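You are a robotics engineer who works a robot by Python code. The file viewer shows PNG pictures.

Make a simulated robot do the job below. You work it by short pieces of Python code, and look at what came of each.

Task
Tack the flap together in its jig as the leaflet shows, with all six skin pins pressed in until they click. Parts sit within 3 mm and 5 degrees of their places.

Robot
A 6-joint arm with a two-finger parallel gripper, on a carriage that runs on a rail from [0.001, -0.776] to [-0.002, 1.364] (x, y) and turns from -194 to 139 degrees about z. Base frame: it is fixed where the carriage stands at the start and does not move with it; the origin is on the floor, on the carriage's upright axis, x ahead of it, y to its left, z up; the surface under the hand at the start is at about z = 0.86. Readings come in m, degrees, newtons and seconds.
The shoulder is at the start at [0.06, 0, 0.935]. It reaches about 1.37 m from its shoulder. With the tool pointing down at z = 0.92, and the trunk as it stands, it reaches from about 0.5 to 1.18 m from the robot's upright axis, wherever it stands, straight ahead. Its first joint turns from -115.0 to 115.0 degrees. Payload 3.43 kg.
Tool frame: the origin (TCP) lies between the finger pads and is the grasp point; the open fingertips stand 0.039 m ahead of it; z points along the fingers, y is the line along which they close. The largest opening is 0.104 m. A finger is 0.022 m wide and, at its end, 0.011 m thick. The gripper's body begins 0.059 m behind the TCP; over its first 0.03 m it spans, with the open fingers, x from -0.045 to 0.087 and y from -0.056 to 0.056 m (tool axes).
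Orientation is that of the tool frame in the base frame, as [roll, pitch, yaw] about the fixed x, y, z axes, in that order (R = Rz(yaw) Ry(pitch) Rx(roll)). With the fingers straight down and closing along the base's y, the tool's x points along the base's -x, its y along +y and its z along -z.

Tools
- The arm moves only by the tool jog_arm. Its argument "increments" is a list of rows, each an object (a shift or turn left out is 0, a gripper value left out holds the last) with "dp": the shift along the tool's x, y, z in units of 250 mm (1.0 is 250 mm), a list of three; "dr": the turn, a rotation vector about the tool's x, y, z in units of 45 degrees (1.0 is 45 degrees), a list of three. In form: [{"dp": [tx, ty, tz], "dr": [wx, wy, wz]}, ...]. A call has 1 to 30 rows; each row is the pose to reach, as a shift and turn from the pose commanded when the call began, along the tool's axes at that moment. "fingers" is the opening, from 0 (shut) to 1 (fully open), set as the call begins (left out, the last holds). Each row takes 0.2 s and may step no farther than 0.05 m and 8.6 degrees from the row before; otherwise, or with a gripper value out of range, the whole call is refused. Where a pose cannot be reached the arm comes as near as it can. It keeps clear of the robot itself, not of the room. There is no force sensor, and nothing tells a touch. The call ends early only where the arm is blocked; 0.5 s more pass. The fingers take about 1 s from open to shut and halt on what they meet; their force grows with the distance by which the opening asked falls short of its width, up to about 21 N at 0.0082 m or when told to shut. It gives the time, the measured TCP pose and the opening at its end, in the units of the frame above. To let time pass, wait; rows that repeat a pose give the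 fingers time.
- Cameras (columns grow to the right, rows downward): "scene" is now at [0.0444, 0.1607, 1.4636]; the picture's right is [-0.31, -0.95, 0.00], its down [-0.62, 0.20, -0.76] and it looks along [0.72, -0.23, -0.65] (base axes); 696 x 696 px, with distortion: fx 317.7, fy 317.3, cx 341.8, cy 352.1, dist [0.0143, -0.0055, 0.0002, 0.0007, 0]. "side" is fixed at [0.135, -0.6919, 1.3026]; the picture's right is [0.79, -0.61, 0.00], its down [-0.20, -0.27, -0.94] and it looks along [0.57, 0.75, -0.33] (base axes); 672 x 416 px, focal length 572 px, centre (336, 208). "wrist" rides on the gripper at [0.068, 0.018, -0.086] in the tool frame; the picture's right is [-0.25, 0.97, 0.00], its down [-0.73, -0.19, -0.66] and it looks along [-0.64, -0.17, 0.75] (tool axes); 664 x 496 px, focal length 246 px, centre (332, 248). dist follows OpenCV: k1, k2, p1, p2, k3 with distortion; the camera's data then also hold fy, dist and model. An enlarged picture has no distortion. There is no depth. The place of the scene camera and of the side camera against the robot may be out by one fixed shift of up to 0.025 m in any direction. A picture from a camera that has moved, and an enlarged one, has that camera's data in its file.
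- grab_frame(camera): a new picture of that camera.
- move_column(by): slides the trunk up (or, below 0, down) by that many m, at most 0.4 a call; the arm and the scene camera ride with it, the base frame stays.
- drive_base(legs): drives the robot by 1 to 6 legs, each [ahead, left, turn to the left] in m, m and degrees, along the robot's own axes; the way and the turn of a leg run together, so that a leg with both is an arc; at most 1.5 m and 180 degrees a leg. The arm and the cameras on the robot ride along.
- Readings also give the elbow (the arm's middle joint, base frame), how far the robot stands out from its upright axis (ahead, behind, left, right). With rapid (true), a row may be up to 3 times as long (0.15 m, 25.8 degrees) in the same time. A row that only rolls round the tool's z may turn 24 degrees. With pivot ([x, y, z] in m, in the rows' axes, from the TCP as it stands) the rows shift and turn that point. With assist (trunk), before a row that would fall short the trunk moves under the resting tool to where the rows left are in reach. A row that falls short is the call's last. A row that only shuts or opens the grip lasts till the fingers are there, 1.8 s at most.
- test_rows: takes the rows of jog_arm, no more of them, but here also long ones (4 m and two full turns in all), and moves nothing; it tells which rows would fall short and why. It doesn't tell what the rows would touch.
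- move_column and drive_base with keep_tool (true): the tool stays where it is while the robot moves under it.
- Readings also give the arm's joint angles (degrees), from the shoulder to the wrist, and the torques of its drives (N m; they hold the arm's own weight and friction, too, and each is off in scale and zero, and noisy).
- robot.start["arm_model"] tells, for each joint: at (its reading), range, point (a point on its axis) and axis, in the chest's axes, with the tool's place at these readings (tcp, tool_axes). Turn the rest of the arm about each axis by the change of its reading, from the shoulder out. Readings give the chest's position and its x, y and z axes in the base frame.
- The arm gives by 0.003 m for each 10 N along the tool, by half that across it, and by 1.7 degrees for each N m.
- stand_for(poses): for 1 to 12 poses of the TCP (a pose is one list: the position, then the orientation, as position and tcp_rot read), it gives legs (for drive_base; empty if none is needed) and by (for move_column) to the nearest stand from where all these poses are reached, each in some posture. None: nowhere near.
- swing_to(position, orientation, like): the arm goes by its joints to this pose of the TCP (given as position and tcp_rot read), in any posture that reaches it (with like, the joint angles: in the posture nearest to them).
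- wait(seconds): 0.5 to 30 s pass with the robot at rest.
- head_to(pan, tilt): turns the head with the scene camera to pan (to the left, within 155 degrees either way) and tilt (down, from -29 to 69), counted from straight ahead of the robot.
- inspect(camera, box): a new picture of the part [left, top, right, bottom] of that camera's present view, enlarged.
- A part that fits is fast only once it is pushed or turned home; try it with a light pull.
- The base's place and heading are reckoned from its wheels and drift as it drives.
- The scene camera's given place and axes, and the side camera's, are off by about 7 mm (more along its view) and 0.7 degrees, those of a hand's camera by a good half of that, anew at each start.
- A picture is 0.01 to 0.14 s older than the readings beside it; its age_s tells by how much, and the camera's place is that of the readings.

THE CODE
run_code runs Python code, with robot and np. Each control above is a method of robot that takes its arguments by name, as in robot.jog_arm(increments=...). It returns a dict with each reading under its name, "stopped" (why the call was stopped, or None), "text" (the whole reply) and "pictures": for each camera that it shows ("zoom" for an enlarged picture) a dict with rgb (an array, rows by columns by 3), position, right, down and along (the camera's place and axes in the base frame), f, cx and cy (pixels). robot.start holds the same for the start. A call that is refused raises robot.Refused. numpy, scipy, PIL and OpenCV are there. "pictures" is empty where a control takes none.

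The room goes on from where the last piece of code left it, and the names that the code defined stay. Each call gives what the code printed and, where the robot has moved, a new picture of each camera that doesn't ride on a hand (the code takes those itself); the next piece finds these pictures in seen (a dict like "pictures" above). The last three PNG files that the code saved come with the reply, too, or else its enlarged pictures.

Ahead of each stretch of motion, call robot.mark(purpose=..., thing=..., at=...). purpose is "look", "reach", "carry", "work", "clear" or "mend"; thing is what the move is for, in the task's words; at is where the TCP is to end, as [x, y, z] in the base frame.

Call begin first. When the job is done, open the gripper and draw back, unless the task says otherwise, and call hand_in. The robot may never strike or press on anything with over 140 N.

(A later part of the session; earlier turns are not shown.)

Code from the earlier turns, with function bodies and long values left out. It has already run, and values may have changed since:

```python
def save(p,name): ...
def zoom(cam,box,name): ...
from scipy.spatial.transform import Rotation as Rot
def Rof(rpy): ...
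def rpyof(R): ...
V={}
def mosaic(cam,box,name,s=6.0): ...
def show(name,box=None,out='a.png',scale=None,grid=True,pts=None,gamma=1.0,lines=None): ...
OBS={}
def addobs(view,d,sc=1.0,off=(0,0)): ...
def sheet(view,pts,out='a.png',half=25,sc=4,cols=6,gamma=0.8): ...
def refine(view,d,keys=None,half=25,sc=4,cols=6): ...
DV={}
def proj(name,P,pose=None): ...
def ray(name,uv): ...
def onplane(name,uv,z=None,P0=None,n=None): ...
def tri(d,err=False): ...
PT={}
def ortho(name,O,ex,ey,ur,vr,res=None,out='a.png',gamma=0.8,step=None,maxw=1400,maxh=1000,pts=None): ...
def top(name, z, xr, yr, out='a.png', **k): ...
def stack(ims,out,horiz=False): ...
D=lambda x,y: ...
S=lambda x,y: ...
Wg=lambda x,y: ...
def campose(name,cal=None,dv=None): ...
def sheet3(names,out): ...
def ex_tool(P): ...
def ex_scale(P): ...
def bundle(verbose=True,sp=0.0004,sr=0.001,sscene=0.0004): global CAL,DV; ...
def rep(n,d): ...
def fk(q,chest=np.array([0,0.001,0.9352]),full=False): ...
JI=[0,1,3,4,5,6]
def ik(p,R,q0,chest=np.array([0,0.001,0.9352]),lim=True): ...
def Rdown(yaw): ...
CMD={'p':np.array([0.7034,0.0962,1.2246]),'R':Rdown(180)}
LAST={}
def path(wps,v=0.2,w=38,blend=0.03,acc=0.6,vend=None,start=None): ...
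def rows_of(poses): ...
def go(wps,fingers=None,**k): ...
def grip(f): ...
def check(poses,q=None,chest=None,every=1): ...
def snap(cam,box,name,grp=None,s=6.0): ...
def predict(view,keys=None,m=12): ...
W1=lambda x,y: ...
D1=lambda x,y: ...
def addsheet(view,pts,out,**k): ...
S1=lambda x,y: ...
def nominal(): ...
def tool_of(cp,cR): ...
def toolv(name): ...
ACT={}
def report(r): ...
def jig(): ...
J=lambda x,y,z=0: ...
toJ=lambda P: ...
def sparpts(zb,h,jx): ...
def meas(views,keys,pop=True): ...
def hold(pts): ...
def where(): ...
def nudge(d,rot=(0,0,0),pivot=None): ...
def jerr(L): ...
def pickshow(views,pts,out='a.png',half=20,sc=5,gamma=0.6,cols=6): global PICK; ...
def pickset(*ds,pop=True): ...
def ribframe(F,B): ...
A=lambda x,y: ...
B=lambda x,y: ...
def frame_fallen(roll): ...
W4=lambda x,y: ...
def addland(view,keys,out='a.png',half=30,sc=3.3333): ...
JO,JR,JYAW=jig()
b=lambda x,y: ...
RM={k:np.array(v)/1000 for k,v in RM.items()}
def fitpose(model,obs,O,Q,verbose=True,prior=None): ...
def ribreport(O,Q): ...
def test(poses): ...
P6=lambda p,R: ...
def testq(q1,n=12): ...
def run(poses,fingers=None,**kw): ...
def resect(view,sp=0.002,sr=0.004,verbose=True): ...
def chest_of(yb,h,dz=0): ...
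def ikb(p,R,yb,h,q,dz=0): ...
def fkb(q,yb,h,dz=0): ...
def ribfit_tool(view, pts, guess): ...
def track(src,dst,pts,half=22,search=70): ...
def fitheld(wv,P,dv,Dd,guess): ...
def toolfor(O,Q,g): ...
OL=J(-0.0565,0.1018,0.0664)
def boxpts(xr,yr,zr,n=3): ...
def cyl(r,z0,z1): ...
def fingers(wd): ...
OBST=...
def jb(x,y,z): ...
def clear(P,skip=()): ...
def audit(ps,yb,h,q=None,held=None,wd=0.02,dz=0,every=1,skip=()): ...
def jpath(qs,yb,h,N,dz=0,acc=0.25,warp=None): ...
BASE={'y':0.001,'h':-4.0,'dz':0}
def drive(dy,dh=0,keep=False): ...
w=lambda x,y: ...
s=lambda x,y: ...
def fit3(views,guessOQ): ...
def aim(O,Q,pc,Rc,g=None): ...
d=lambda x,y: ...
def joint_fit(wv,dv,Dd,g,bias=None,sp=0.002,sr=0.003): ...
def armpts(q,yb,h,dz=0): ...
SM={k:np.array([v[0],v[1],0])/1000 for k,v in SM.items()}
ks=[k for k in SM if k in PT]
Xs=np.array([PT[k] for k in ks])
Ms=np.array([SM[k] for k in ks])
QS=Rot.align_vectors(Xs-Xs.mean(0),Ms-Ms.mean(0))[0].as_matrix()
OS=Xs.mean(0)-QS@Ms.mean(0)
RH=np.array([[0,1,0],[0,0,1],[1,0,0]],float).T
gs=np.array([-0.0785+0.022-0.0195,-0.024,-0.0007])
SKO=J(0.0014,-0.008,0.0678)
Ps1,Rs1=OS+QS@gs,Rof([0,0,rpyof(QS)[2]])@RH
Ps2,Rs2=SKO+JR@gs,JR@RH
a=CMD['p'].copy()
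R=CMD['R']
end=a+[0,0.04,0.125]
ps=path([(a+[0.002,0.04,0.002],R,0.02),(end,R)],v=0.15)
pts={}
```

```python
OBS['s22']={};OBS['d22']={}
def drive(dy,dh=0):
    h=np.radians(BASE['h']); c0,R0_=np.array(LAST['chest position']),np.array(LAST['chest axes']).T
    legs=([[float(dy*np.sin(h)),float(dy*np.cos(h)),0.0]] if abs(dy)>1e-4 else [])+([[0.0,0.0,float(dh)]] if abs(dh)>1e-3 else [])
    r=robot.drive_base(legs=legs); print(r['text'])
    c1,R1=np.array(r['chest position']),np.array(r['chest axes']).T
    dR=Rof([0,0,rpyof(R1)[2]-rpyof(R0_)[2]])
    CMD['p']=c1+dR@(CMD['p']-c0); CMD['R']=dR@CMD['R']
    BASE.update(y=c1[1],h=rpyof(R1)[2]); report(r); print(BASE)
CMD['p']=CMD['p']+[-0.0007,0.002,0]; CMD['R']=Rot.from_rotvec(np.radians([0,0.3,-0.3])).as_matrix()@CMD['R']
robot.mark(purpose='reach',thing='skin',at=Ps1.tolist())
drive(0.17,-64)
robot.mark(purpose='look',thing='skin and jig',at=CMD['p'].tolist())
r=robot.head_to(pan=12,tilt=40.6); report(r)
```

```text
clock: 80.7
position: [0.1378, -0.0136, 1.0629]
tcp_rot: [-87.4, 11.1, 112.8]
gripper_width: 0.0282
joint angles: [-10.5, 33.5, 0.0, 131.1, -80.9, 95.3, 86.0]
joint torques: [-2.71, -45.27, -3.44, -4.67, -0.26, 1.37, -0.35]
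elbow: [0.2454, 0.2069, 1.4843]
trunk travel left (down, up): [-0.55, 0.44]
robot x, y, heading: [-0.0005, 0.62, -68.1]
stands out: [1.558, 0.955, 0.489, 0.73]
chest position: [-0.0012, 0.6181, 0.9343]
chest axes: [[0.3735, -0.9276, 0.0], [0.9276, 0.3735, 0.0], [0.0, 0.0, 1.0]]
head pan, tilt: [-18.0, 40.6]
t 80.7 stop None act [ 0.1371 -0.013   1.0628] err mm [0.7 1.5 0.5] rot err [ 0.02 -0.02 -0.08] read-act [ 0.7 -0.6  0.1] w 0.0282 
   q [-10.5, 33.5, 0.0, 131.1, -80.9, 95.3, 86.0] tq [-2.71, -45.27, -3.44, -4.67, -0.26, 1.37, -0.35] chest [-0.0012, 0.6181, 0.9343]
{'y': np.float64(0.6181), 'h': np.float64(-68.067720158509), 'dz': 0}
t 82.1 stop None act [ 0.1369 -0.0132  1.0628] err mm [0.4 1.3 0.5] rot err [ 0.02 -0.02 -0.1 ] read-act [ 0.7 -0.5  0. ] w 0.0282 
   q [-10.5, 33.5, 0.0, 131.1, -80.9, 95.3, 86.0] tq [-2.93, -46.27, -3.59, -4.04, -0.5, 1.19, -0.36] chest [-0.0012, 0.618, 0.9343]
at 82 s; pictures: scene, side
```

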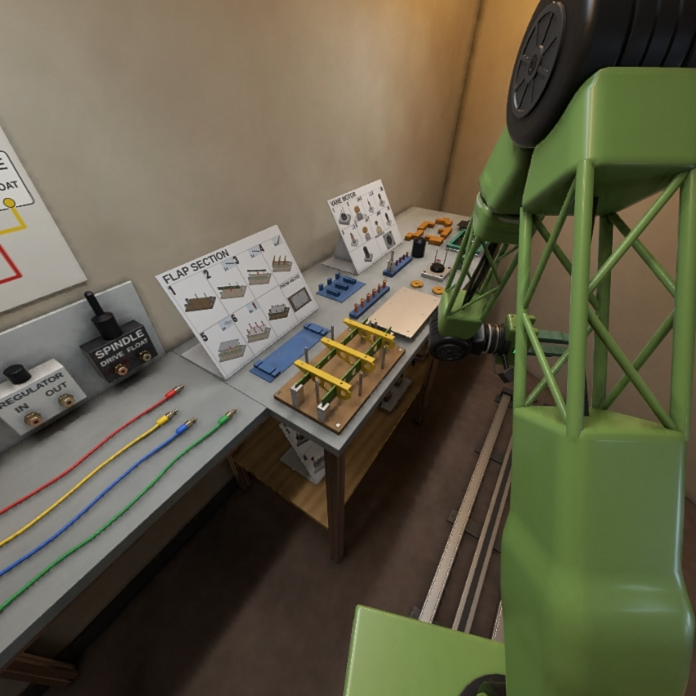

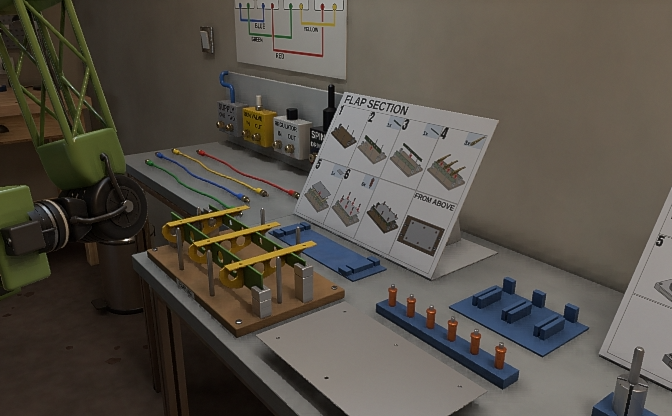

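```python
snap('scene',[270,270,450,440],'s23')
addland('s23',['scrFL','scrFR','scrBL','pFL','pFR','pBL','pBR','pL','pR','pin1','pin3','pin6','hBL','hBM','hBR','hFL','cFL','cBR'],'b.png')
V['s23b']=V['s23']; pickshow(['s23b','d22'],pts)
```

```text
at 82 s; pictures: b.png, a.png
```

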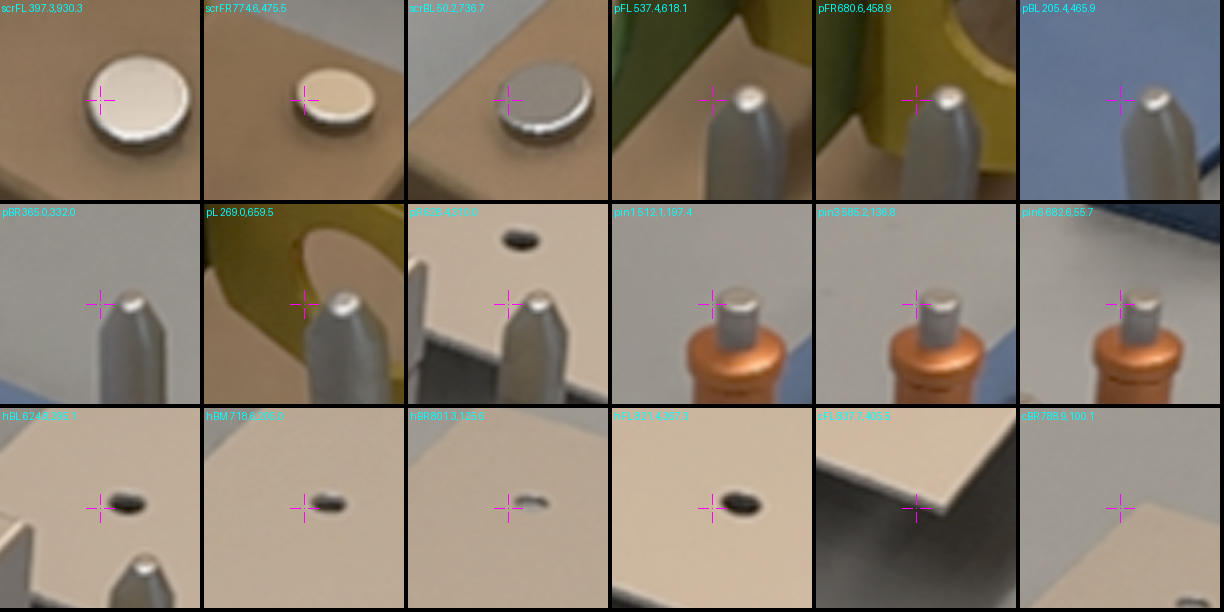

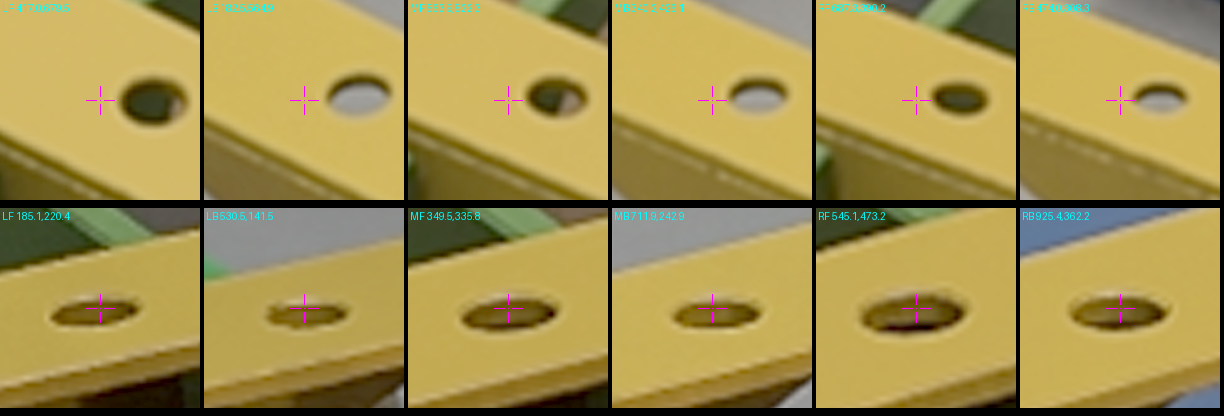

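```python
refine('s23',dict(scrFL=(138,98),scrFR=(335,96),scrBL=(545,98),pFL=(750,97),pFR=(948,96),pBL=(1155,97),pBR=(132,301),pL=(345,303),pR=(539,301),pin1=(739,299),pin3=(940,299),pin6=(1143,299),hBL=(127,503),hBM=(328,503),hBR=(531,502),hFL=(741,503),cFL=(945,508),cBR=None))
resect('s23',sp=0.006,sr=0.006)
RH_=pickset(dict(LF=(153,102),LB=(359,96),MF=(556,98),MB=(758,95),RF=(960,99),RB=(1161,98)),dict(LF=(95,312),LB=(307,314),MF=(510,314),MB=(716,314),RF=(914,314),RB=(1119,313)))
for k,v in RH_.items(): PT['rib'+k]=v
yb,h=BASE['y'],BASE['h']
qa,_=ikb(CMD['p'],CMD['R'],yb,h,LAST['joint angles'])
pre=Ps1+[-0.05,0,0]
qe,e=ikb(pre,Rs1,yb,h,[10,55,0,100,-79,-85,113]); print(qa,qe,e)
q2,_=ikb(pre+[-0.06,0,0.06],Rs1,yb,h,qe); q1=qa*0.6+q2*0.4; q1[0]=16; 
ps=jpath([qa,q1,q2,qe],yb,h,30,acc=0.12)
audit(ps,yb,h,wd=0.012,every=2); print(test(ps))
```

```text
s23 dp [3.38 1.84 0.86] dr [ 0.07  0.04 -0.01] rms 0.35 max 1.4
LF J [-56.8706 101.8092  66.1932] [0.05 0.05]
LB J [ 59.1311 101.0441  66.2101] [0.08 0.08]
MF J [-56.6435  -8.5718  66.1504] [0.08 0.08]
MB J [59.3225 -8.7764 66.2286] [0.01 0.01]
RF J [ -56.79   -118.3741   66.1564] [0.08 0.08]
RB J [  59.1824 -118.3614   66.1804] [0.05 0.05]
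[-10.2775  33.6214   0.     131.2104 -81.0902  95.1792  86.2822] [  8.9052  55.9945   0.      98.7862 -78.4413 -84.6071 114.6832] 5.037830971062433e-13
min time 4.86
max step [0.0337 6.9948]
0 [ 0.134 -0.017  1.059] [-10.  34. 131. -81.  94.  86.] st  1  | body   172 ribR     fing   291 ribR     arm   122 ribR    
2 [ 0.117 -0.038  1.028] [ -7.  34. 130. -81.  87.  88.] st  5  | body   182 ribR     fing   301 ribR     arm   134 ribR    
4 [ 0.099 -0.072  0.973] [ -3.  36. 128. -81.  73.  90.] st  7  | body   197 ribR     fing   300 bench    arm   161 ribR    
6 [ 0.094 -0.103  0.921] [ -0.  37. 125. -81.  60.  92.] st  7  | body   215 ribR     fing   295 bench    arm   185 ribR    
8 [ 0.104 -0.132  0.876] [  3.  38. 123. -81.  46.  95.] st  7  | body   223 bench    fing   286 bench    arm   204 ribR    
10 [ 0.124 -0.16   0.84 ] [  5.  40. 121. -81.  32.  97.] st  7  | body   221 bench    fing   272 bench    arm   222 ribR    
12 [ 0.153 -0.186  0.814] [  7.  41. 118. -81.  18. 100.] st  7  | body   211 bench    fing   253 bench    arm   230 bench   
14 [ 0.189 -0.21   0.8  ] [  9.  43. 116. -81.   4. 102.] st  7  | body   196 bench    fing   231 bench    arm   238 bench   
16 [ 0.228 -0.23   0.796] [ 10.  44. 113. -81.  -9. 104.] st  7  | body   171 bench    fing   192 bench    arm   244 bench   
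18 [ 0.268 -0.246  0.803] [ 11.  46. 111. -81. -23. 107.] st  7  | body   150 bench    fing   149 bench    arm   245 bench   
20 [ 0.306 -0.256  0.819] [ 11.  47. 109. -81. -37. 109.] st  7  | body   135 bench    fing   109 bench    arm   245 bench   
22 [ 0.34  -0.262  0.842] [ 12.  49. 106. -81. -51. 111.] st  7  | body   130 bench    fing    75 bench    arm   241 bench   
24 [ 0.37  -0.262  0.868] [ 11.  51. 103. -81. -65. 113.] st  7  | body   128 bench    fing    50 bench    arm   230 bench   
26 [ 0.397 -0.256  0.891] [ 11.  53. 101. -80. -78. 115.] st  6  | body   111 bench    fing    29 bench    arm   213 bench   
28 [ 0.421 -0.251  0.89 ] [  9.  56.  99. -79. -85. 115.] st  2  | body    82 bench    fing    12 bench    arm   188 bench   
29 [ 0.425 -0.251  0.886] [  9.  56.  99. -78. -85. 115.] st  0  | body    78 bench    fing     9 bench    arm   184 bench   
would fall short: row 29 (row 29: joint 6 at its end (1 is at the shoulder); short by 0.011 m and 286.0 degrees; another posture of the arm reaches the last pose; with assist the robot looks for a place from which the rows are in reach)
at 82 s; pictures: scene, side
```

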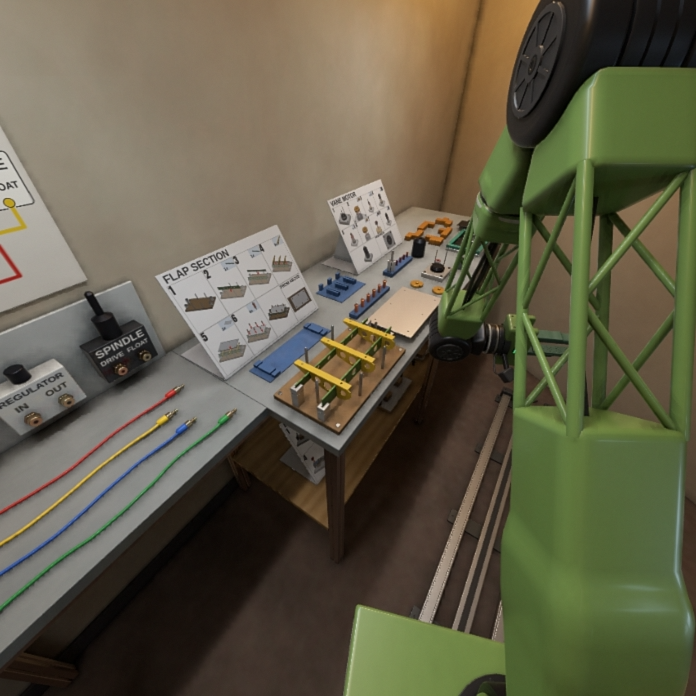

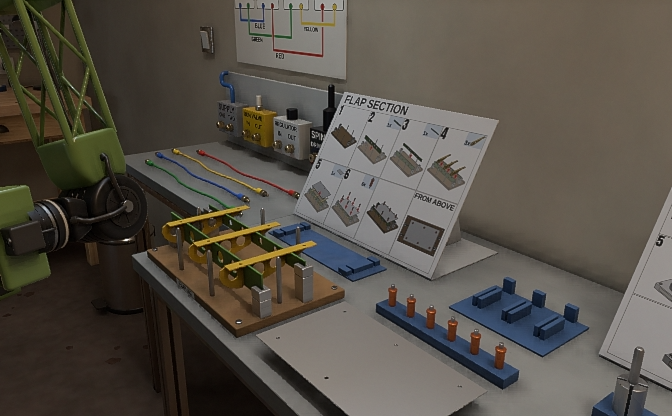

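```python
def rows_of(poses):
    out=[]; prev=np.zeros(3)
    for p,R in poses:
        rv=Rot.from_matrix(CMD['R'].T@R).as_rotvec(); n=np.linalg.norm(rv)
        if n>1e-6:
            alt=rv*(1-2*np.pi/n)
            if np.linalg.norm(alt-prev)<np.linalg.norm(rv-prev): rv=alt
        prev=rv
        out.append({'dp':[float(x) for x in (p-CMD['p'])@CMD['R']/0.25],'dr':[float(x) for x in np.degrees(rv)/45]})
    return out
pre=Ps1+[-0.045,0,0.001]
qe,e=ikb(pre,Rs1,yb,h,qe); q2,_=ikb(pre+[-0.06,0,0.08],Rs1,yb,h,qe); q1=qa*0.55+q2*0.45; q1[0]=14; q1[1]-=4
ps=jpath([qa,q1,q2,qe],yb,h,30,acc=0.12)
audit(ps,yb,h,wd=0.012,every=5); print(test(ps))
robot.mark(purpose='reach',thing='skin',at=Ps1.tolist())
run(ps,fingers=0.1)
snap('wrist',[0,0,664,400],'w24',s=3); show('w24',out='a.png',gamma=0.7)
snap('side',[200,290,360,416],'d24'); show('d24',out='b.png',gamma=0.6)
```

```text
min time 4.87
max step [0.0295 7.0051]
0 [ 0.135 -0.017  1.059] [-10.  34. 131. -81.  94.  86.] st  1  | body   171 ribR     fing   291 ribR     arm   122 ribR    
5 [ 0.108 -0.085  0.961] [ -3.  35. 126. -81.  67.  92.] st  7  | body   198 ribR     fing   292 bench    arm   170 ribR    
10 [ 0.143 -0.16   0.869] [  4.  38. 120. -81.  32.  98.] st  7  | body   212 bench    fing   257 bench    arm   212 ribR    
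15 [ 0.227 -0.222  0.831] [  8.  41. 115. -81.  -2. 104.] st  7  | body   167 bench    fing   194 bench    arm   241 bench   
20 [ 0.32  -0.257  0.852] [ 10.  45. 108. -81. -37. 110.] st  7  | body   134 bench    fing    95 bench    arm   245 bench   
25 [ 0.391 -0.259  0.9  ] [ 11.  51. 102. -80. -72. 115.] st  7  | body   119 bench    fing    39 bench    arm   219 bench   
29 [ 0.43  -0.251  0.887] [  9.  56.  99. -78. -84. 115.] st  0  | body    73 bench    fing    10 bench    arm   179 bench   
every row is in reach
t 88.5 stop None act [ 0.4295 -0.2493  0.888 ] err mm [-0.7  1.7  0.7] rot err [ 0.    0.04 -0.09] read-act [ 1.8  1.4 -0.2] w 0.01 
   q [8.4, 55.9, 0.0, 98.7, -78.0, -84.4, 114.8] tq [-2.77, -68.17, -3.84, -6.9, 0.46, -1.4, -0.43] chest [-0.0012, 0.6181, 0.9343]
at 88 s; pictures: scene, side, a.png, b.png
```

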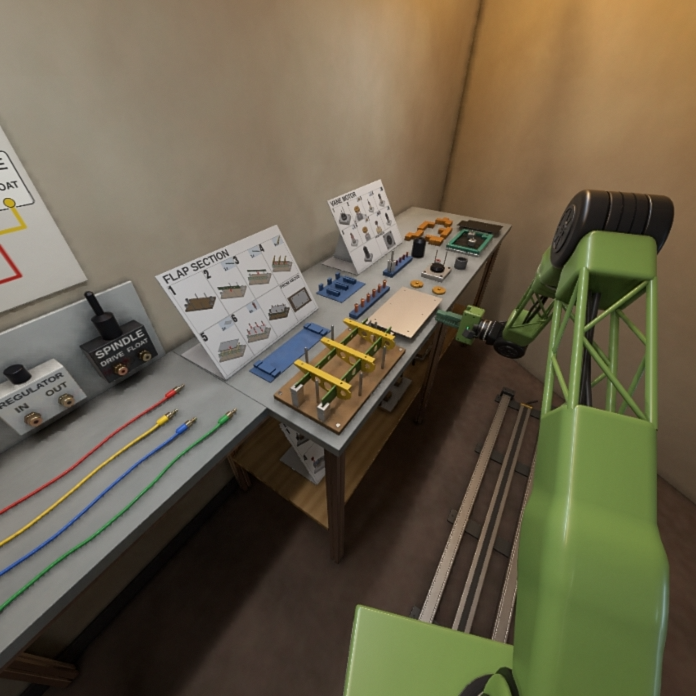

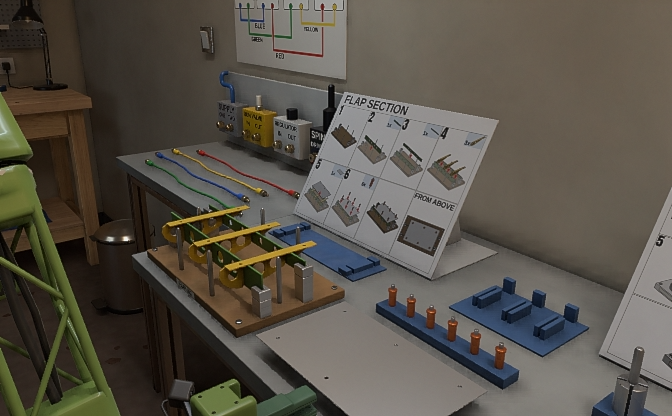

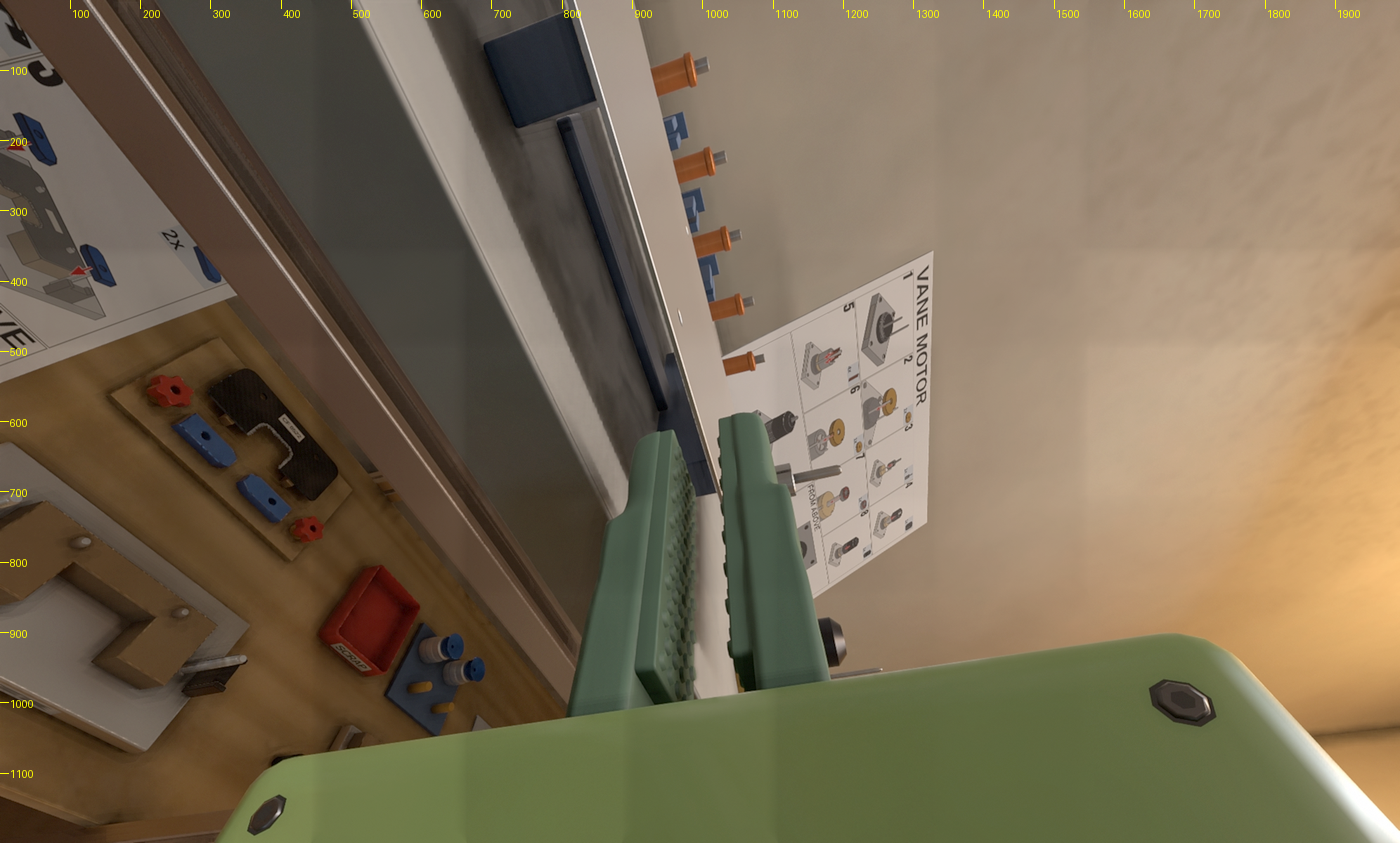

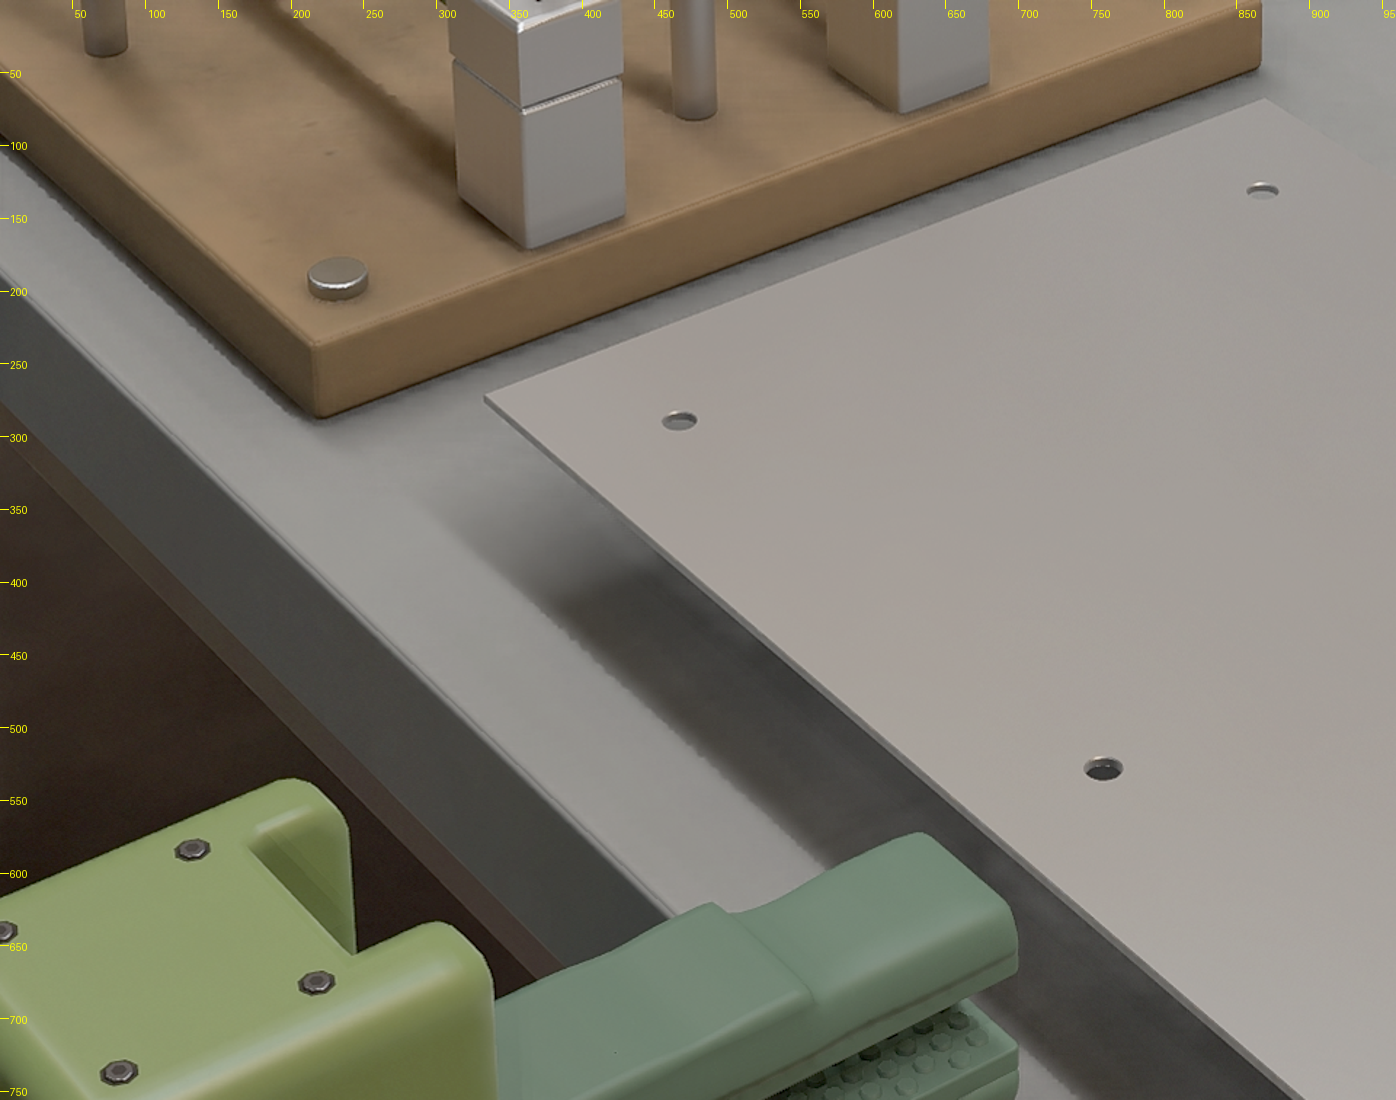

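```python
for k in ('hFM','hFR','cFR'): PT[k]=OS+QS@SM[k]
snap('wrist',[220,0,380,260],'w24b')
addland('w24b',['pin2','pin3','pin4','pin5','pin6','hFM','hBM','hFR'],'a.png')
show('w24b',out='b.png',gamma=0.6)
```

```text
at 88 s; pictures: a.png, b.png
```

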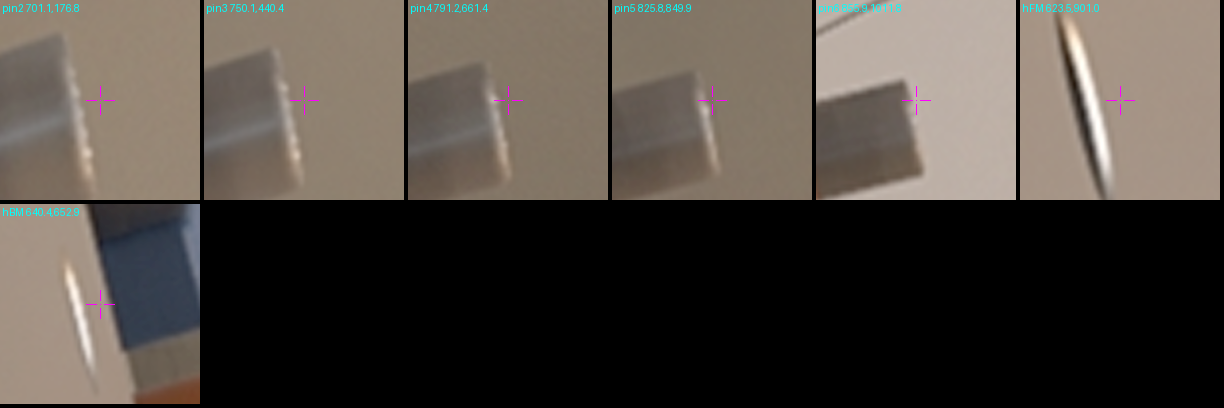

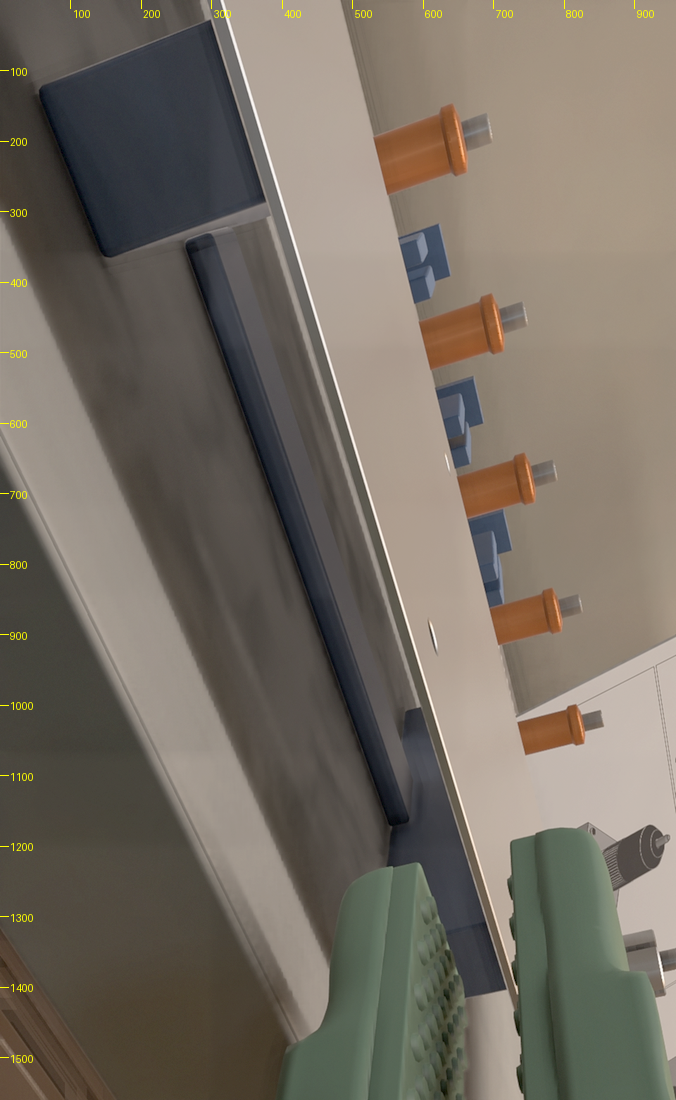

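```python
refine('w24b',dict(pin2=(80,114),pin3=(288,116),pin4=(499,120),pin5=(708,122),pin6=(915,127),hFM=(1086,106),hBM=(81,325)))
resect('w24b',sp=0.002,sr=0.002)
b=lambda x,y:(x/0.7051,y/0.7051)
for n,uv in dict(blkL_l=b(40,90),blkL_r=b(105,256),barL=b(186,243),barR=b(391,826),blkR_r=b(467,997)).items(): print(n,onplane('w24b',uv,z=0.8603))
pc,Rc=toolv('w24b'); print('tool',pc,rpyof(Rc),'cmd',CMD['p'])
for n,uv in dict(lower=b(419,863),upper=b(511,841)).items():
    X=onplane('w24b',uv,P0=pc+Rc@[0.0103,0,0],n=Rc[:,0]); print(n,X,(X-pc)@Rc*1000)
d=lambda x,y:(x/1.455,y/1.455)
X=onplane('d24',d(1016,968),P0=pc+Rc@[-0.0103,0,0],n=Rc[:,0]); print('upper pad from side',X,(X-pc)@Rc*1000)
for n,uv in dict(top=b(351,420),bot=b(341,423)).items(): print(n,onplane('w24b',uv,P0=OS+QS@[-0.0785,0,0],n=QS[:,0]))
```

```text
w24b dp [ 2.01 -1.53  0.69] dr [ 0.17 -0.04  0.3 ] rms 0.6 max 1.4
blkL_l [ 0.4985 -0.1588  0.8603]
blkL_r [ 0.4984 -0.1743  0.8603]
barL [ 0.544  -0.1749  0.8603]
barR [ 0.545  -0.2798  0.8603]
blkR_r [ 0.5644 -0.3438  0.8603]
tool [ 0.4319 -0.2503  0.8886] [89.9932 -0.1661 90.5054] cmd [ 0.4302 -0.2509  0.8874]
lower [ 0.4519 -0.2398  0.8827] [10.3    -5.9453 20.1111]
upper [ 0.4521 -0.2399  0.8944] [10.3     5.7699 20.2758]
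upper pad from side [ 0.4541 -0.2604  0.8933] [-10.3      4.7694  22.0791]
top [ 0.4724 -0.1952  0.8873]
bot [ 0.4724 -0.1952  0.8862]
at 88 s; pictures: none, as the robot has not moved
```

```python
a=CMD['p'].copy()
go([(a+[0.012,0,-0.0021],CMD['R'],0.005),(a+[0.043,-0.0004,-0.0021],CMD['R'])],v=0.07,acc=0.4)
print('true approx',ACT['p']+(pc-tool_of(V['w24b']['position'],V['w24b']['R'])[0]))
snap('wrist',[270,130,380,280],'w25'); show('w25',out='a.png',gamma=0.6)
```

```text
t 89.9 stop None act [ 0.472  -0.2521  0.8857] err mm [-1.1 -0.8  0.4] rot err [ 0.03  0.11 -0.06] read-act [ 1.5  1.4 -0.4] w 0.01 
   q [5.7, 56.5, 0.0, 96.9, -75.6, -82.9, 115.7] tq [-1.91, -69.78, -2.98, -6.36, 0.61, -1.45, -0.29] chest [-0.0012, 0.618, 0.9343]
true approx [ 0.4744 -0.2532  0.8863]
at 90 s; pictures: scene, side, a.png
```

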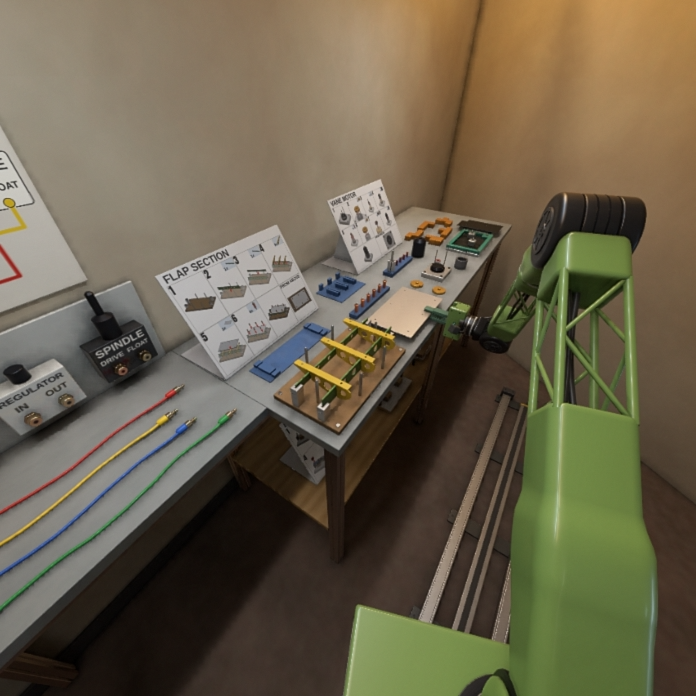

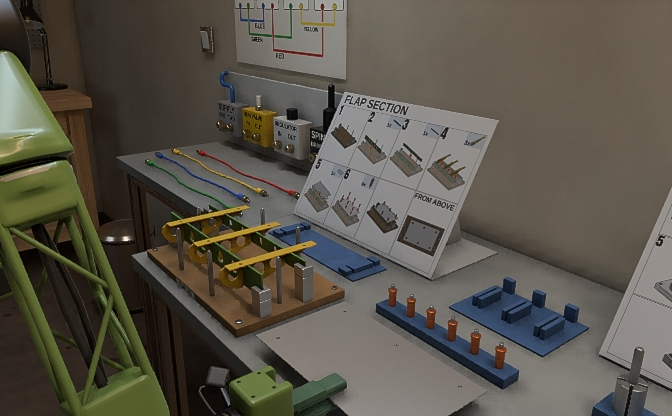

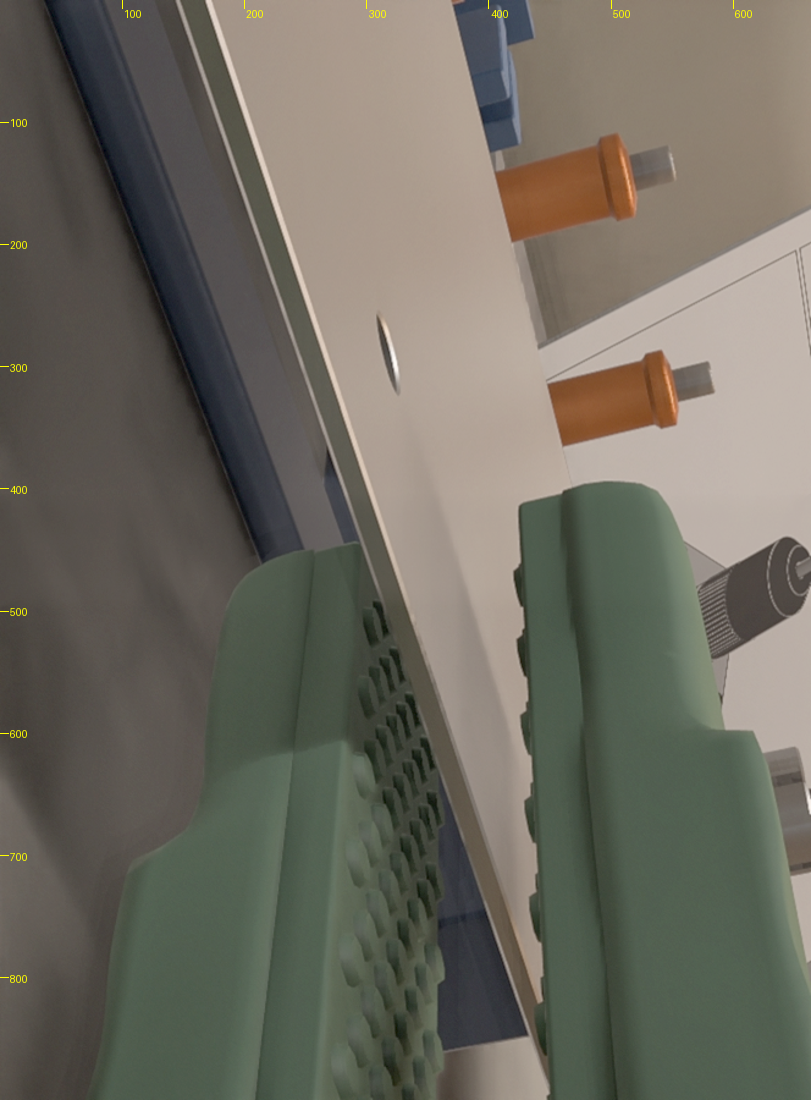

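```python
grip(0)
robot.mark(purpose='carry',thing='skin',at=Ps2.tolist())
go([(CMD['p']+[0,0,0.03],CMD['R'])],v=0.06,acc=0.5)
snap('side',[240,260,500,416],'d26',s=4); snap('scene',[350,255,466,371],'s26'); DV[V['s26']['grp']]=DV['s23'].copy()
pickshow(['s26','d26'],{k:OS+QS@SM[k]+[0,0,0.03] for k in ('hFL','hFM','hBL','hBM','hBR','cFL')})
```

```text
t 90.7 stop None act [ 0.472  -0.2521  0.8856] err mm [-1.1 -0.7  0.4] rot err [ 0.    0.11 -0.07] read-act [ 1.4  1.5 -0.4] w 0.0015 
   q [5.7, 56.5, 0.0, 96.9, -75.6, -82.9, 115.7] tq [-3.56, -71.08, -4.43, -7.68, 0.4, -1.6, -0.42] chest [-0.0012, 0.618, 0.9343]
t 92.0 stop None act [ 0.4731 -0.2504  0.9161] err mm [-0.1  0.9  0.9] rot err [ 0.    0.24 -0.04] read-act [ 0.1  0.2 -0.3] w 0.0015 
   q [5.6, 54.4, 0.0, 97.1, -75.9, -82.2, 117.6] tq [-2.96, -70.02, -2.74, -9.06, 0.72, -1.95, -0.11] chest [-0.0012, 0.618, 0.9343]
at 92 s; pictures: scene, side, a.png
```

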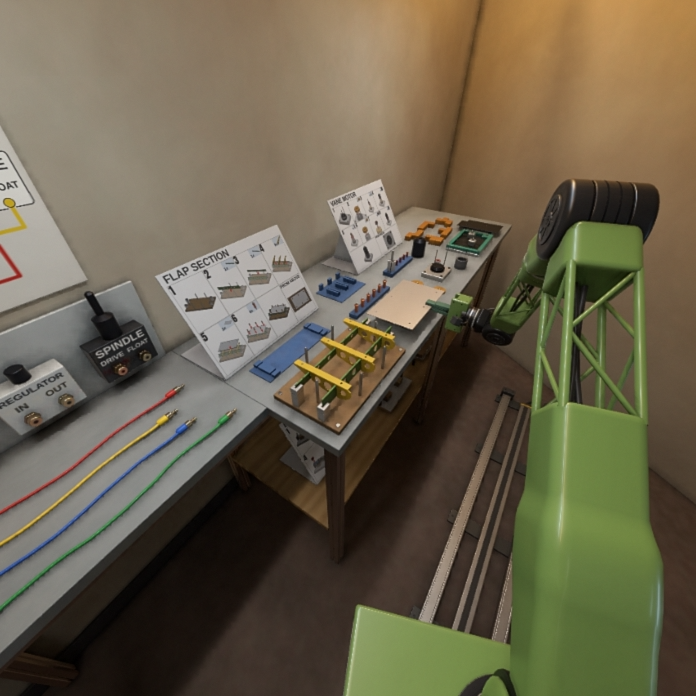

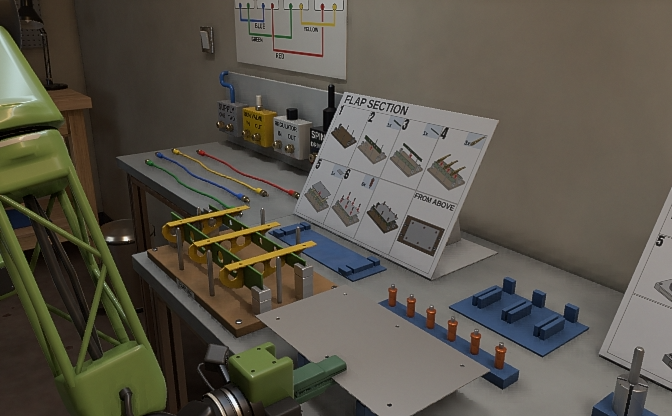

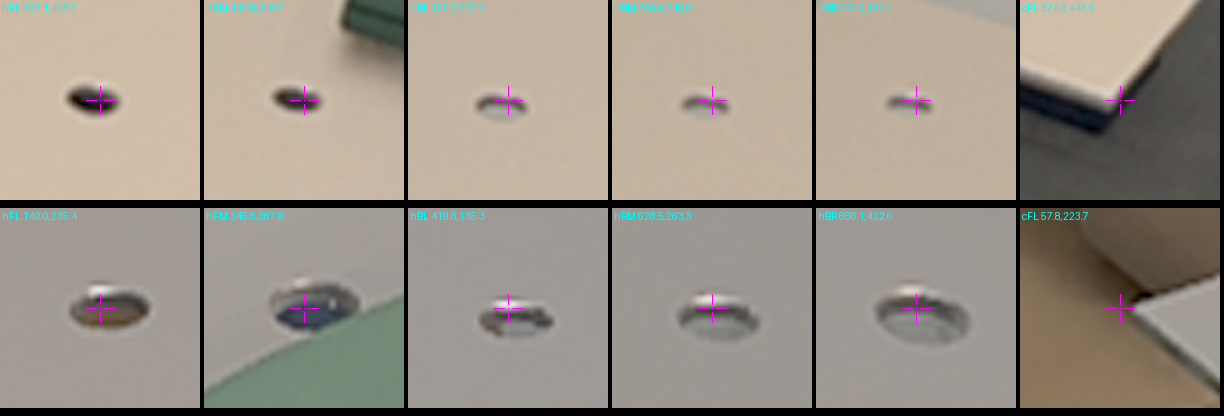

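```python
def skinfit(m):
    ks=list(m); Xs=np.array([m[k] for k in ks]); Ms=np.array([SM[k] for k in ks])
    Q=Rot.align_vectors(Xs-Xs.mean(0),Ms-Ms.mean(0))[0].as_matrix(); O=Xs.mean(0)-Q@Ms.mean(0)
    print('skin J',(toJ(O)*1000).round(2),'rpy',rpyof(JR.T@Q).round(2),'res',(np.abs(Xs-O-Ms@Q.T).max()*1000).round(2)); return O,Q
m=pickset(dict(hFL=(93,100),hFM=(297,99),hBL=(502,107),hBM=(706,107),hBR=(910,105)),dict(hFL=(109,309),hFM=(314,306),hBL=(516,318),hBM=(719,317),hBR=(922,316)))
O,Q=skinfit(m)
def moveheld(O,Q,O2,Q2):
    dR=Q2@Q.T; return O2+dR@(CMD['p']-O),dR@CMD['R']
pc_=np.array([toJ(PT[k]) for k in ('pFL','pFR','pBL','pBR','pL','pR')]); print((pc_*1000).round(1))
SKO=J(0.00135,-0.0081,0.0677)
tp,tR=moveheld(O,Q,SKO+[0,0,0.0135],JR)
a=CMD['p'].copy()
SKP=(np.array([O+Q@SM[k] for k in SM])-a)@CMD['R']
ps=path([([a[0]+0.003,a[1],0.99],CMD['R'],0.04),([tp[0],tp[1],0.985],tR,0.02),(tp,tR)],v=0.15,acc=0.7)
audit(ps,yb,h,held=SKP,wd=0.002,every=3,skip=('skin',))
run(ps)
snap('side',[150,195,330,300],'d27'); snap('scene',[270,290,410,425],'s27')
pickshow(['s27','d27'],{k:SKO+JR@SM[k]+[0,0,0.0135] for k in ('hFL','hFM','hFR','hBL','hBM','hBR')})
addland('s27',['scrFL','scrBL','pFL','pL','pin1','scrFR'],'b.png') if False else None
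show('d27',out='b.png',gamma=0.7)
```

```text
hFL J [ -72.2865 -245.0915   37.5902] [0.02 0.02]
hFM J [ -72.281  -355.0791   37.6998] [0.02 0.02]
hBL J [  43.6913 -245.1571   36.8215] [0.06 0.06]
hBM J [  43.6161 -355.0832   36.8463] [0.08 0.08]
hBR J [  43.5628 -465.106    36.9771] [0.01 0.01]
skin J [ -14.35 -355.1    37.28] rpy [-0.04  0.4  -0.03] res 0.07
[[ -81.6   54.9   75. ]
 [ -81.6  -63.1   75. ]
 [  84.5   54.9   75.1]
 [  84.4  -63.    75.1]
 [  -8.5  131.5   75. ]
 [  -8.5 -147.6   75. ]]
0 [ 0.473 -0.251  0.919] [  6.  54.  97. -76. -82. 118.] st  0  | body    30 bench    fing    41 bench    arm   141 bench    held    46 pins    
3 [ 0.476 -0.242  0.979] [  5.  50.  98. -76. -81. 121.] st  2  | body    67 bench    fing   101 bench    arm   156 bench    held    65 forkB-1 
6 [ 0.479 -0.157  0.989] [  3.  45. 110. -73. -83. 114.] st  4  | body    75 bench    fing   110 bench    arm   161 bench    held    44 ribR    
9 [ 0.482 -0.069  0.987] [  1.  42. 121. -70. -84. 106.] st  4  | body    67 jigbase  fing    41 sparF    arm   161 bench    held    38 pFR     
12 [0.485 0.019 0.986] [ -3.  40. 131. -66. -87.  98.] st  3  | body    49 ribR     fing    22 ribR     arm   160 ribR     held    33 pBL     
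15 [0.487 0.094 0.975] [ -6.  40. 139. -62. -90.  91.] st  2  | body    46 ribM     fing    14 ribM     arm   156 bench    held    31 ribL    
17 [0.487 0.096 0.959] [ -6.  42. 139. -62. -91.  89.] st  0  | body    43 jigbase  fing     6 ribM     arm   146 bench    held    15 ribR    
t 96.0 stop None act [0.4881 0.0959 0.9591] err mm [1.1 0.2 0.5] rot err [-0.13  0.06  0.16] read-act [ 0.2 -0.8 -0.2] w 0.0015 
   q [-6.4, 41.8, 0.0, 139.2, -62.2, -90.9, 89.0] tq [-3.76, -53.75, -2.98, 1.34, -0.28, -1.99, -0.25] chest [-0.0011, 0.6179, 0.9343]
at 96 s; pictures: scene, side, a.png, b.png
```

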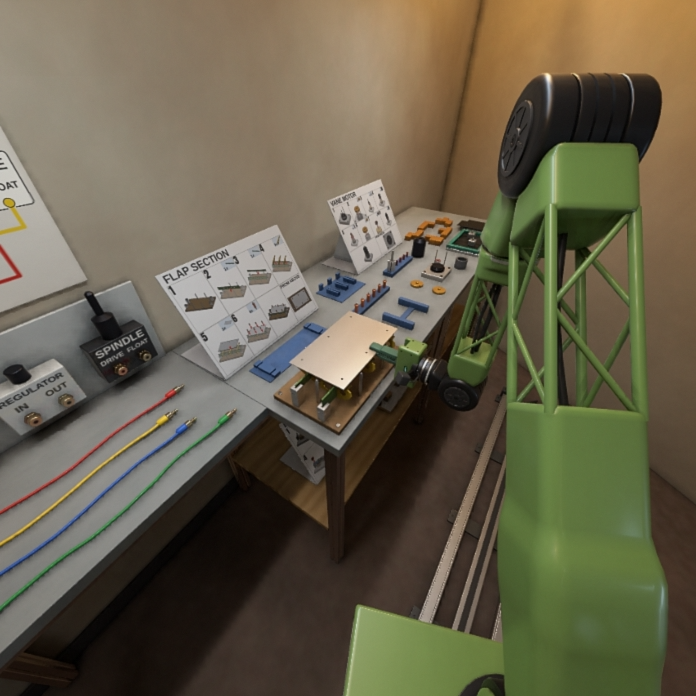

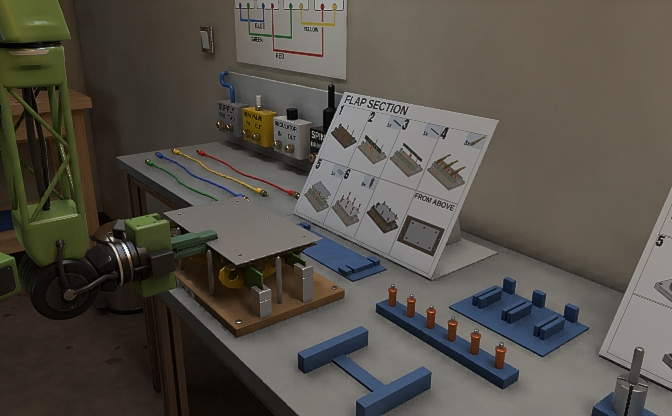

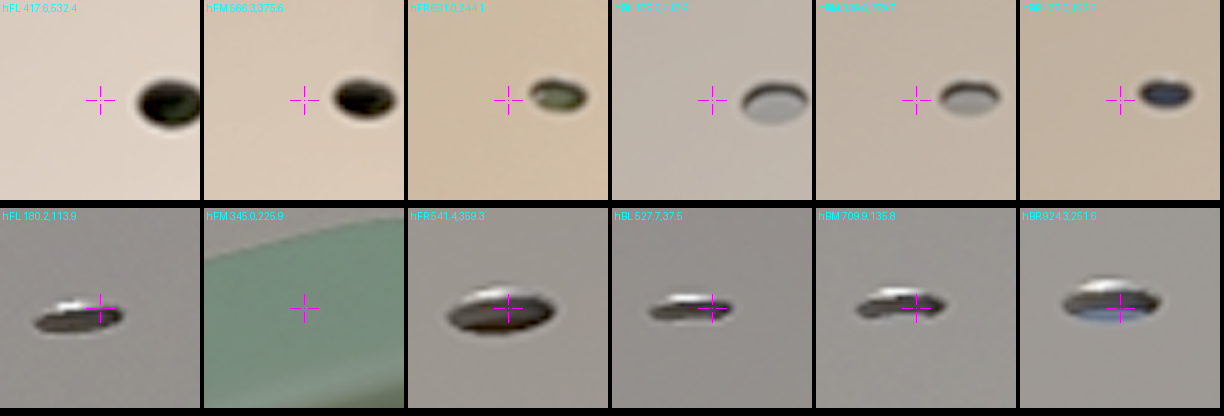

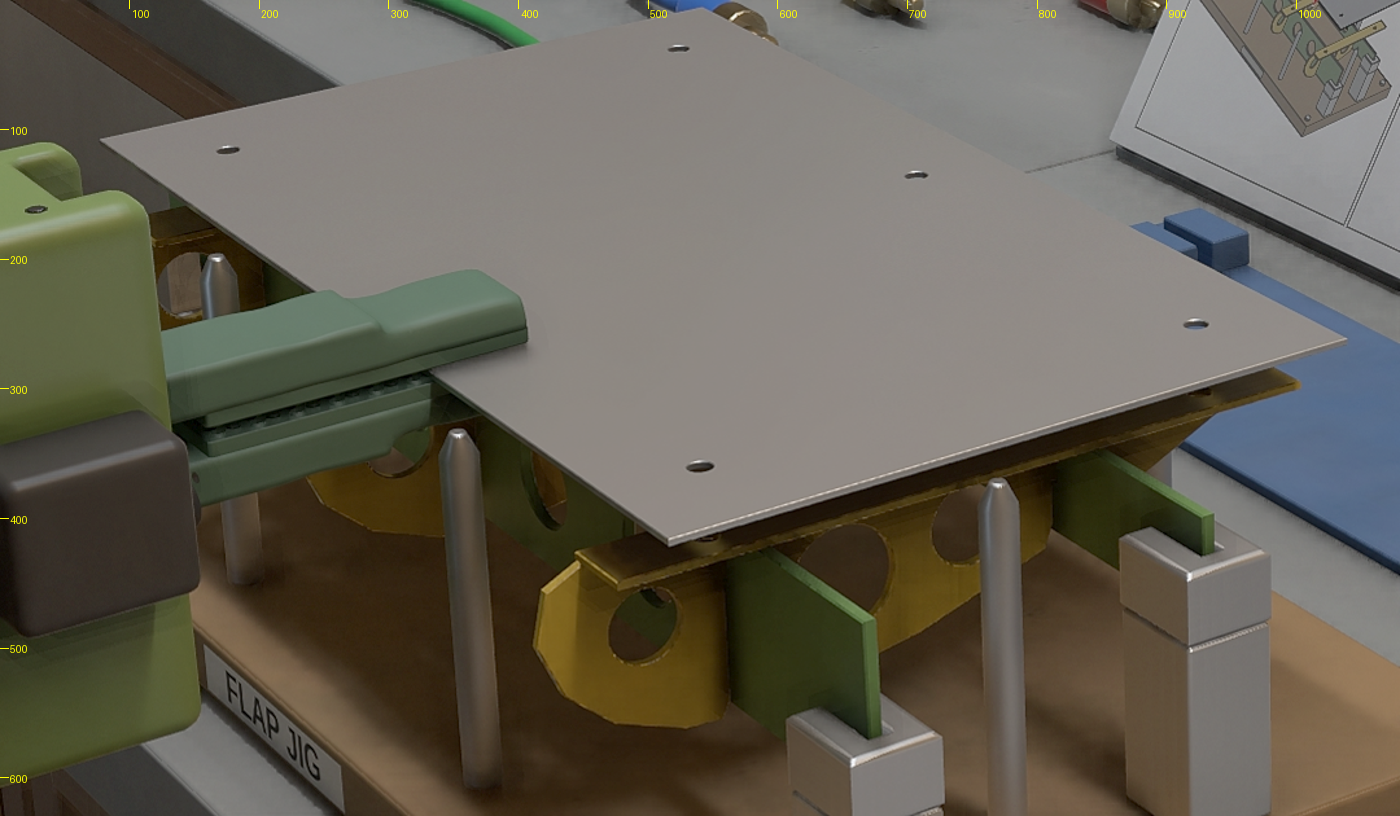

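```python
DV[V['s27']['grp']]=DV['s23'].copy(); print(V['s27']['position']-V['s23']['position'])
m=pickset(dict(hFL=(171,103),hFR=(558,96),hBL=(774,104),hBM=(970,99),hBR=(1166,94)),dict(hFL=(79,317),hFR=(501,311),hBL=(690,307),hBM=(900,303),hBR=(1111,299)))
O,Q=skinfit(m)
RIBH={'hFL':'ribLF','hFM':'ribMF','hFR':'ribRF','hBL':'ribLB','hBM':'ribMB','hBR':'ribRB'}
Ot,Qt=skinfit({k:PT[v] for k,v in RIBH.items()})
addland('s27',['scrFL','scrBL','pFL','pL','scrFR'],'b.png'); OBS.pop('s27')
```

```text
[ 0.0002 -0.0001  0.    ]
hFL J [-58.2344 101.3532  81.1218] [0.03 0.03]
hFR J [ -57.3308 -118.5237   81.3195] [0.07 0.07]
hBL J [ 57.7428 101.9532  81.4925] [0.12 0.12]
hBM J [58.148  -8.1042 81.6514] [0.17 0.17]
hBR J [  58.6251 -118.1559   81.8075] [0.14 0.14]
skin J [ 0.19 -8.34 81.44] rpy [-0.07 -0.21  0.23] res 0.07
skin J [ 1.22 -8.54 66.19] rpy [ 0.01 -0.02 -0.03] res 0.38
at 96 s; pictures: b.png
```

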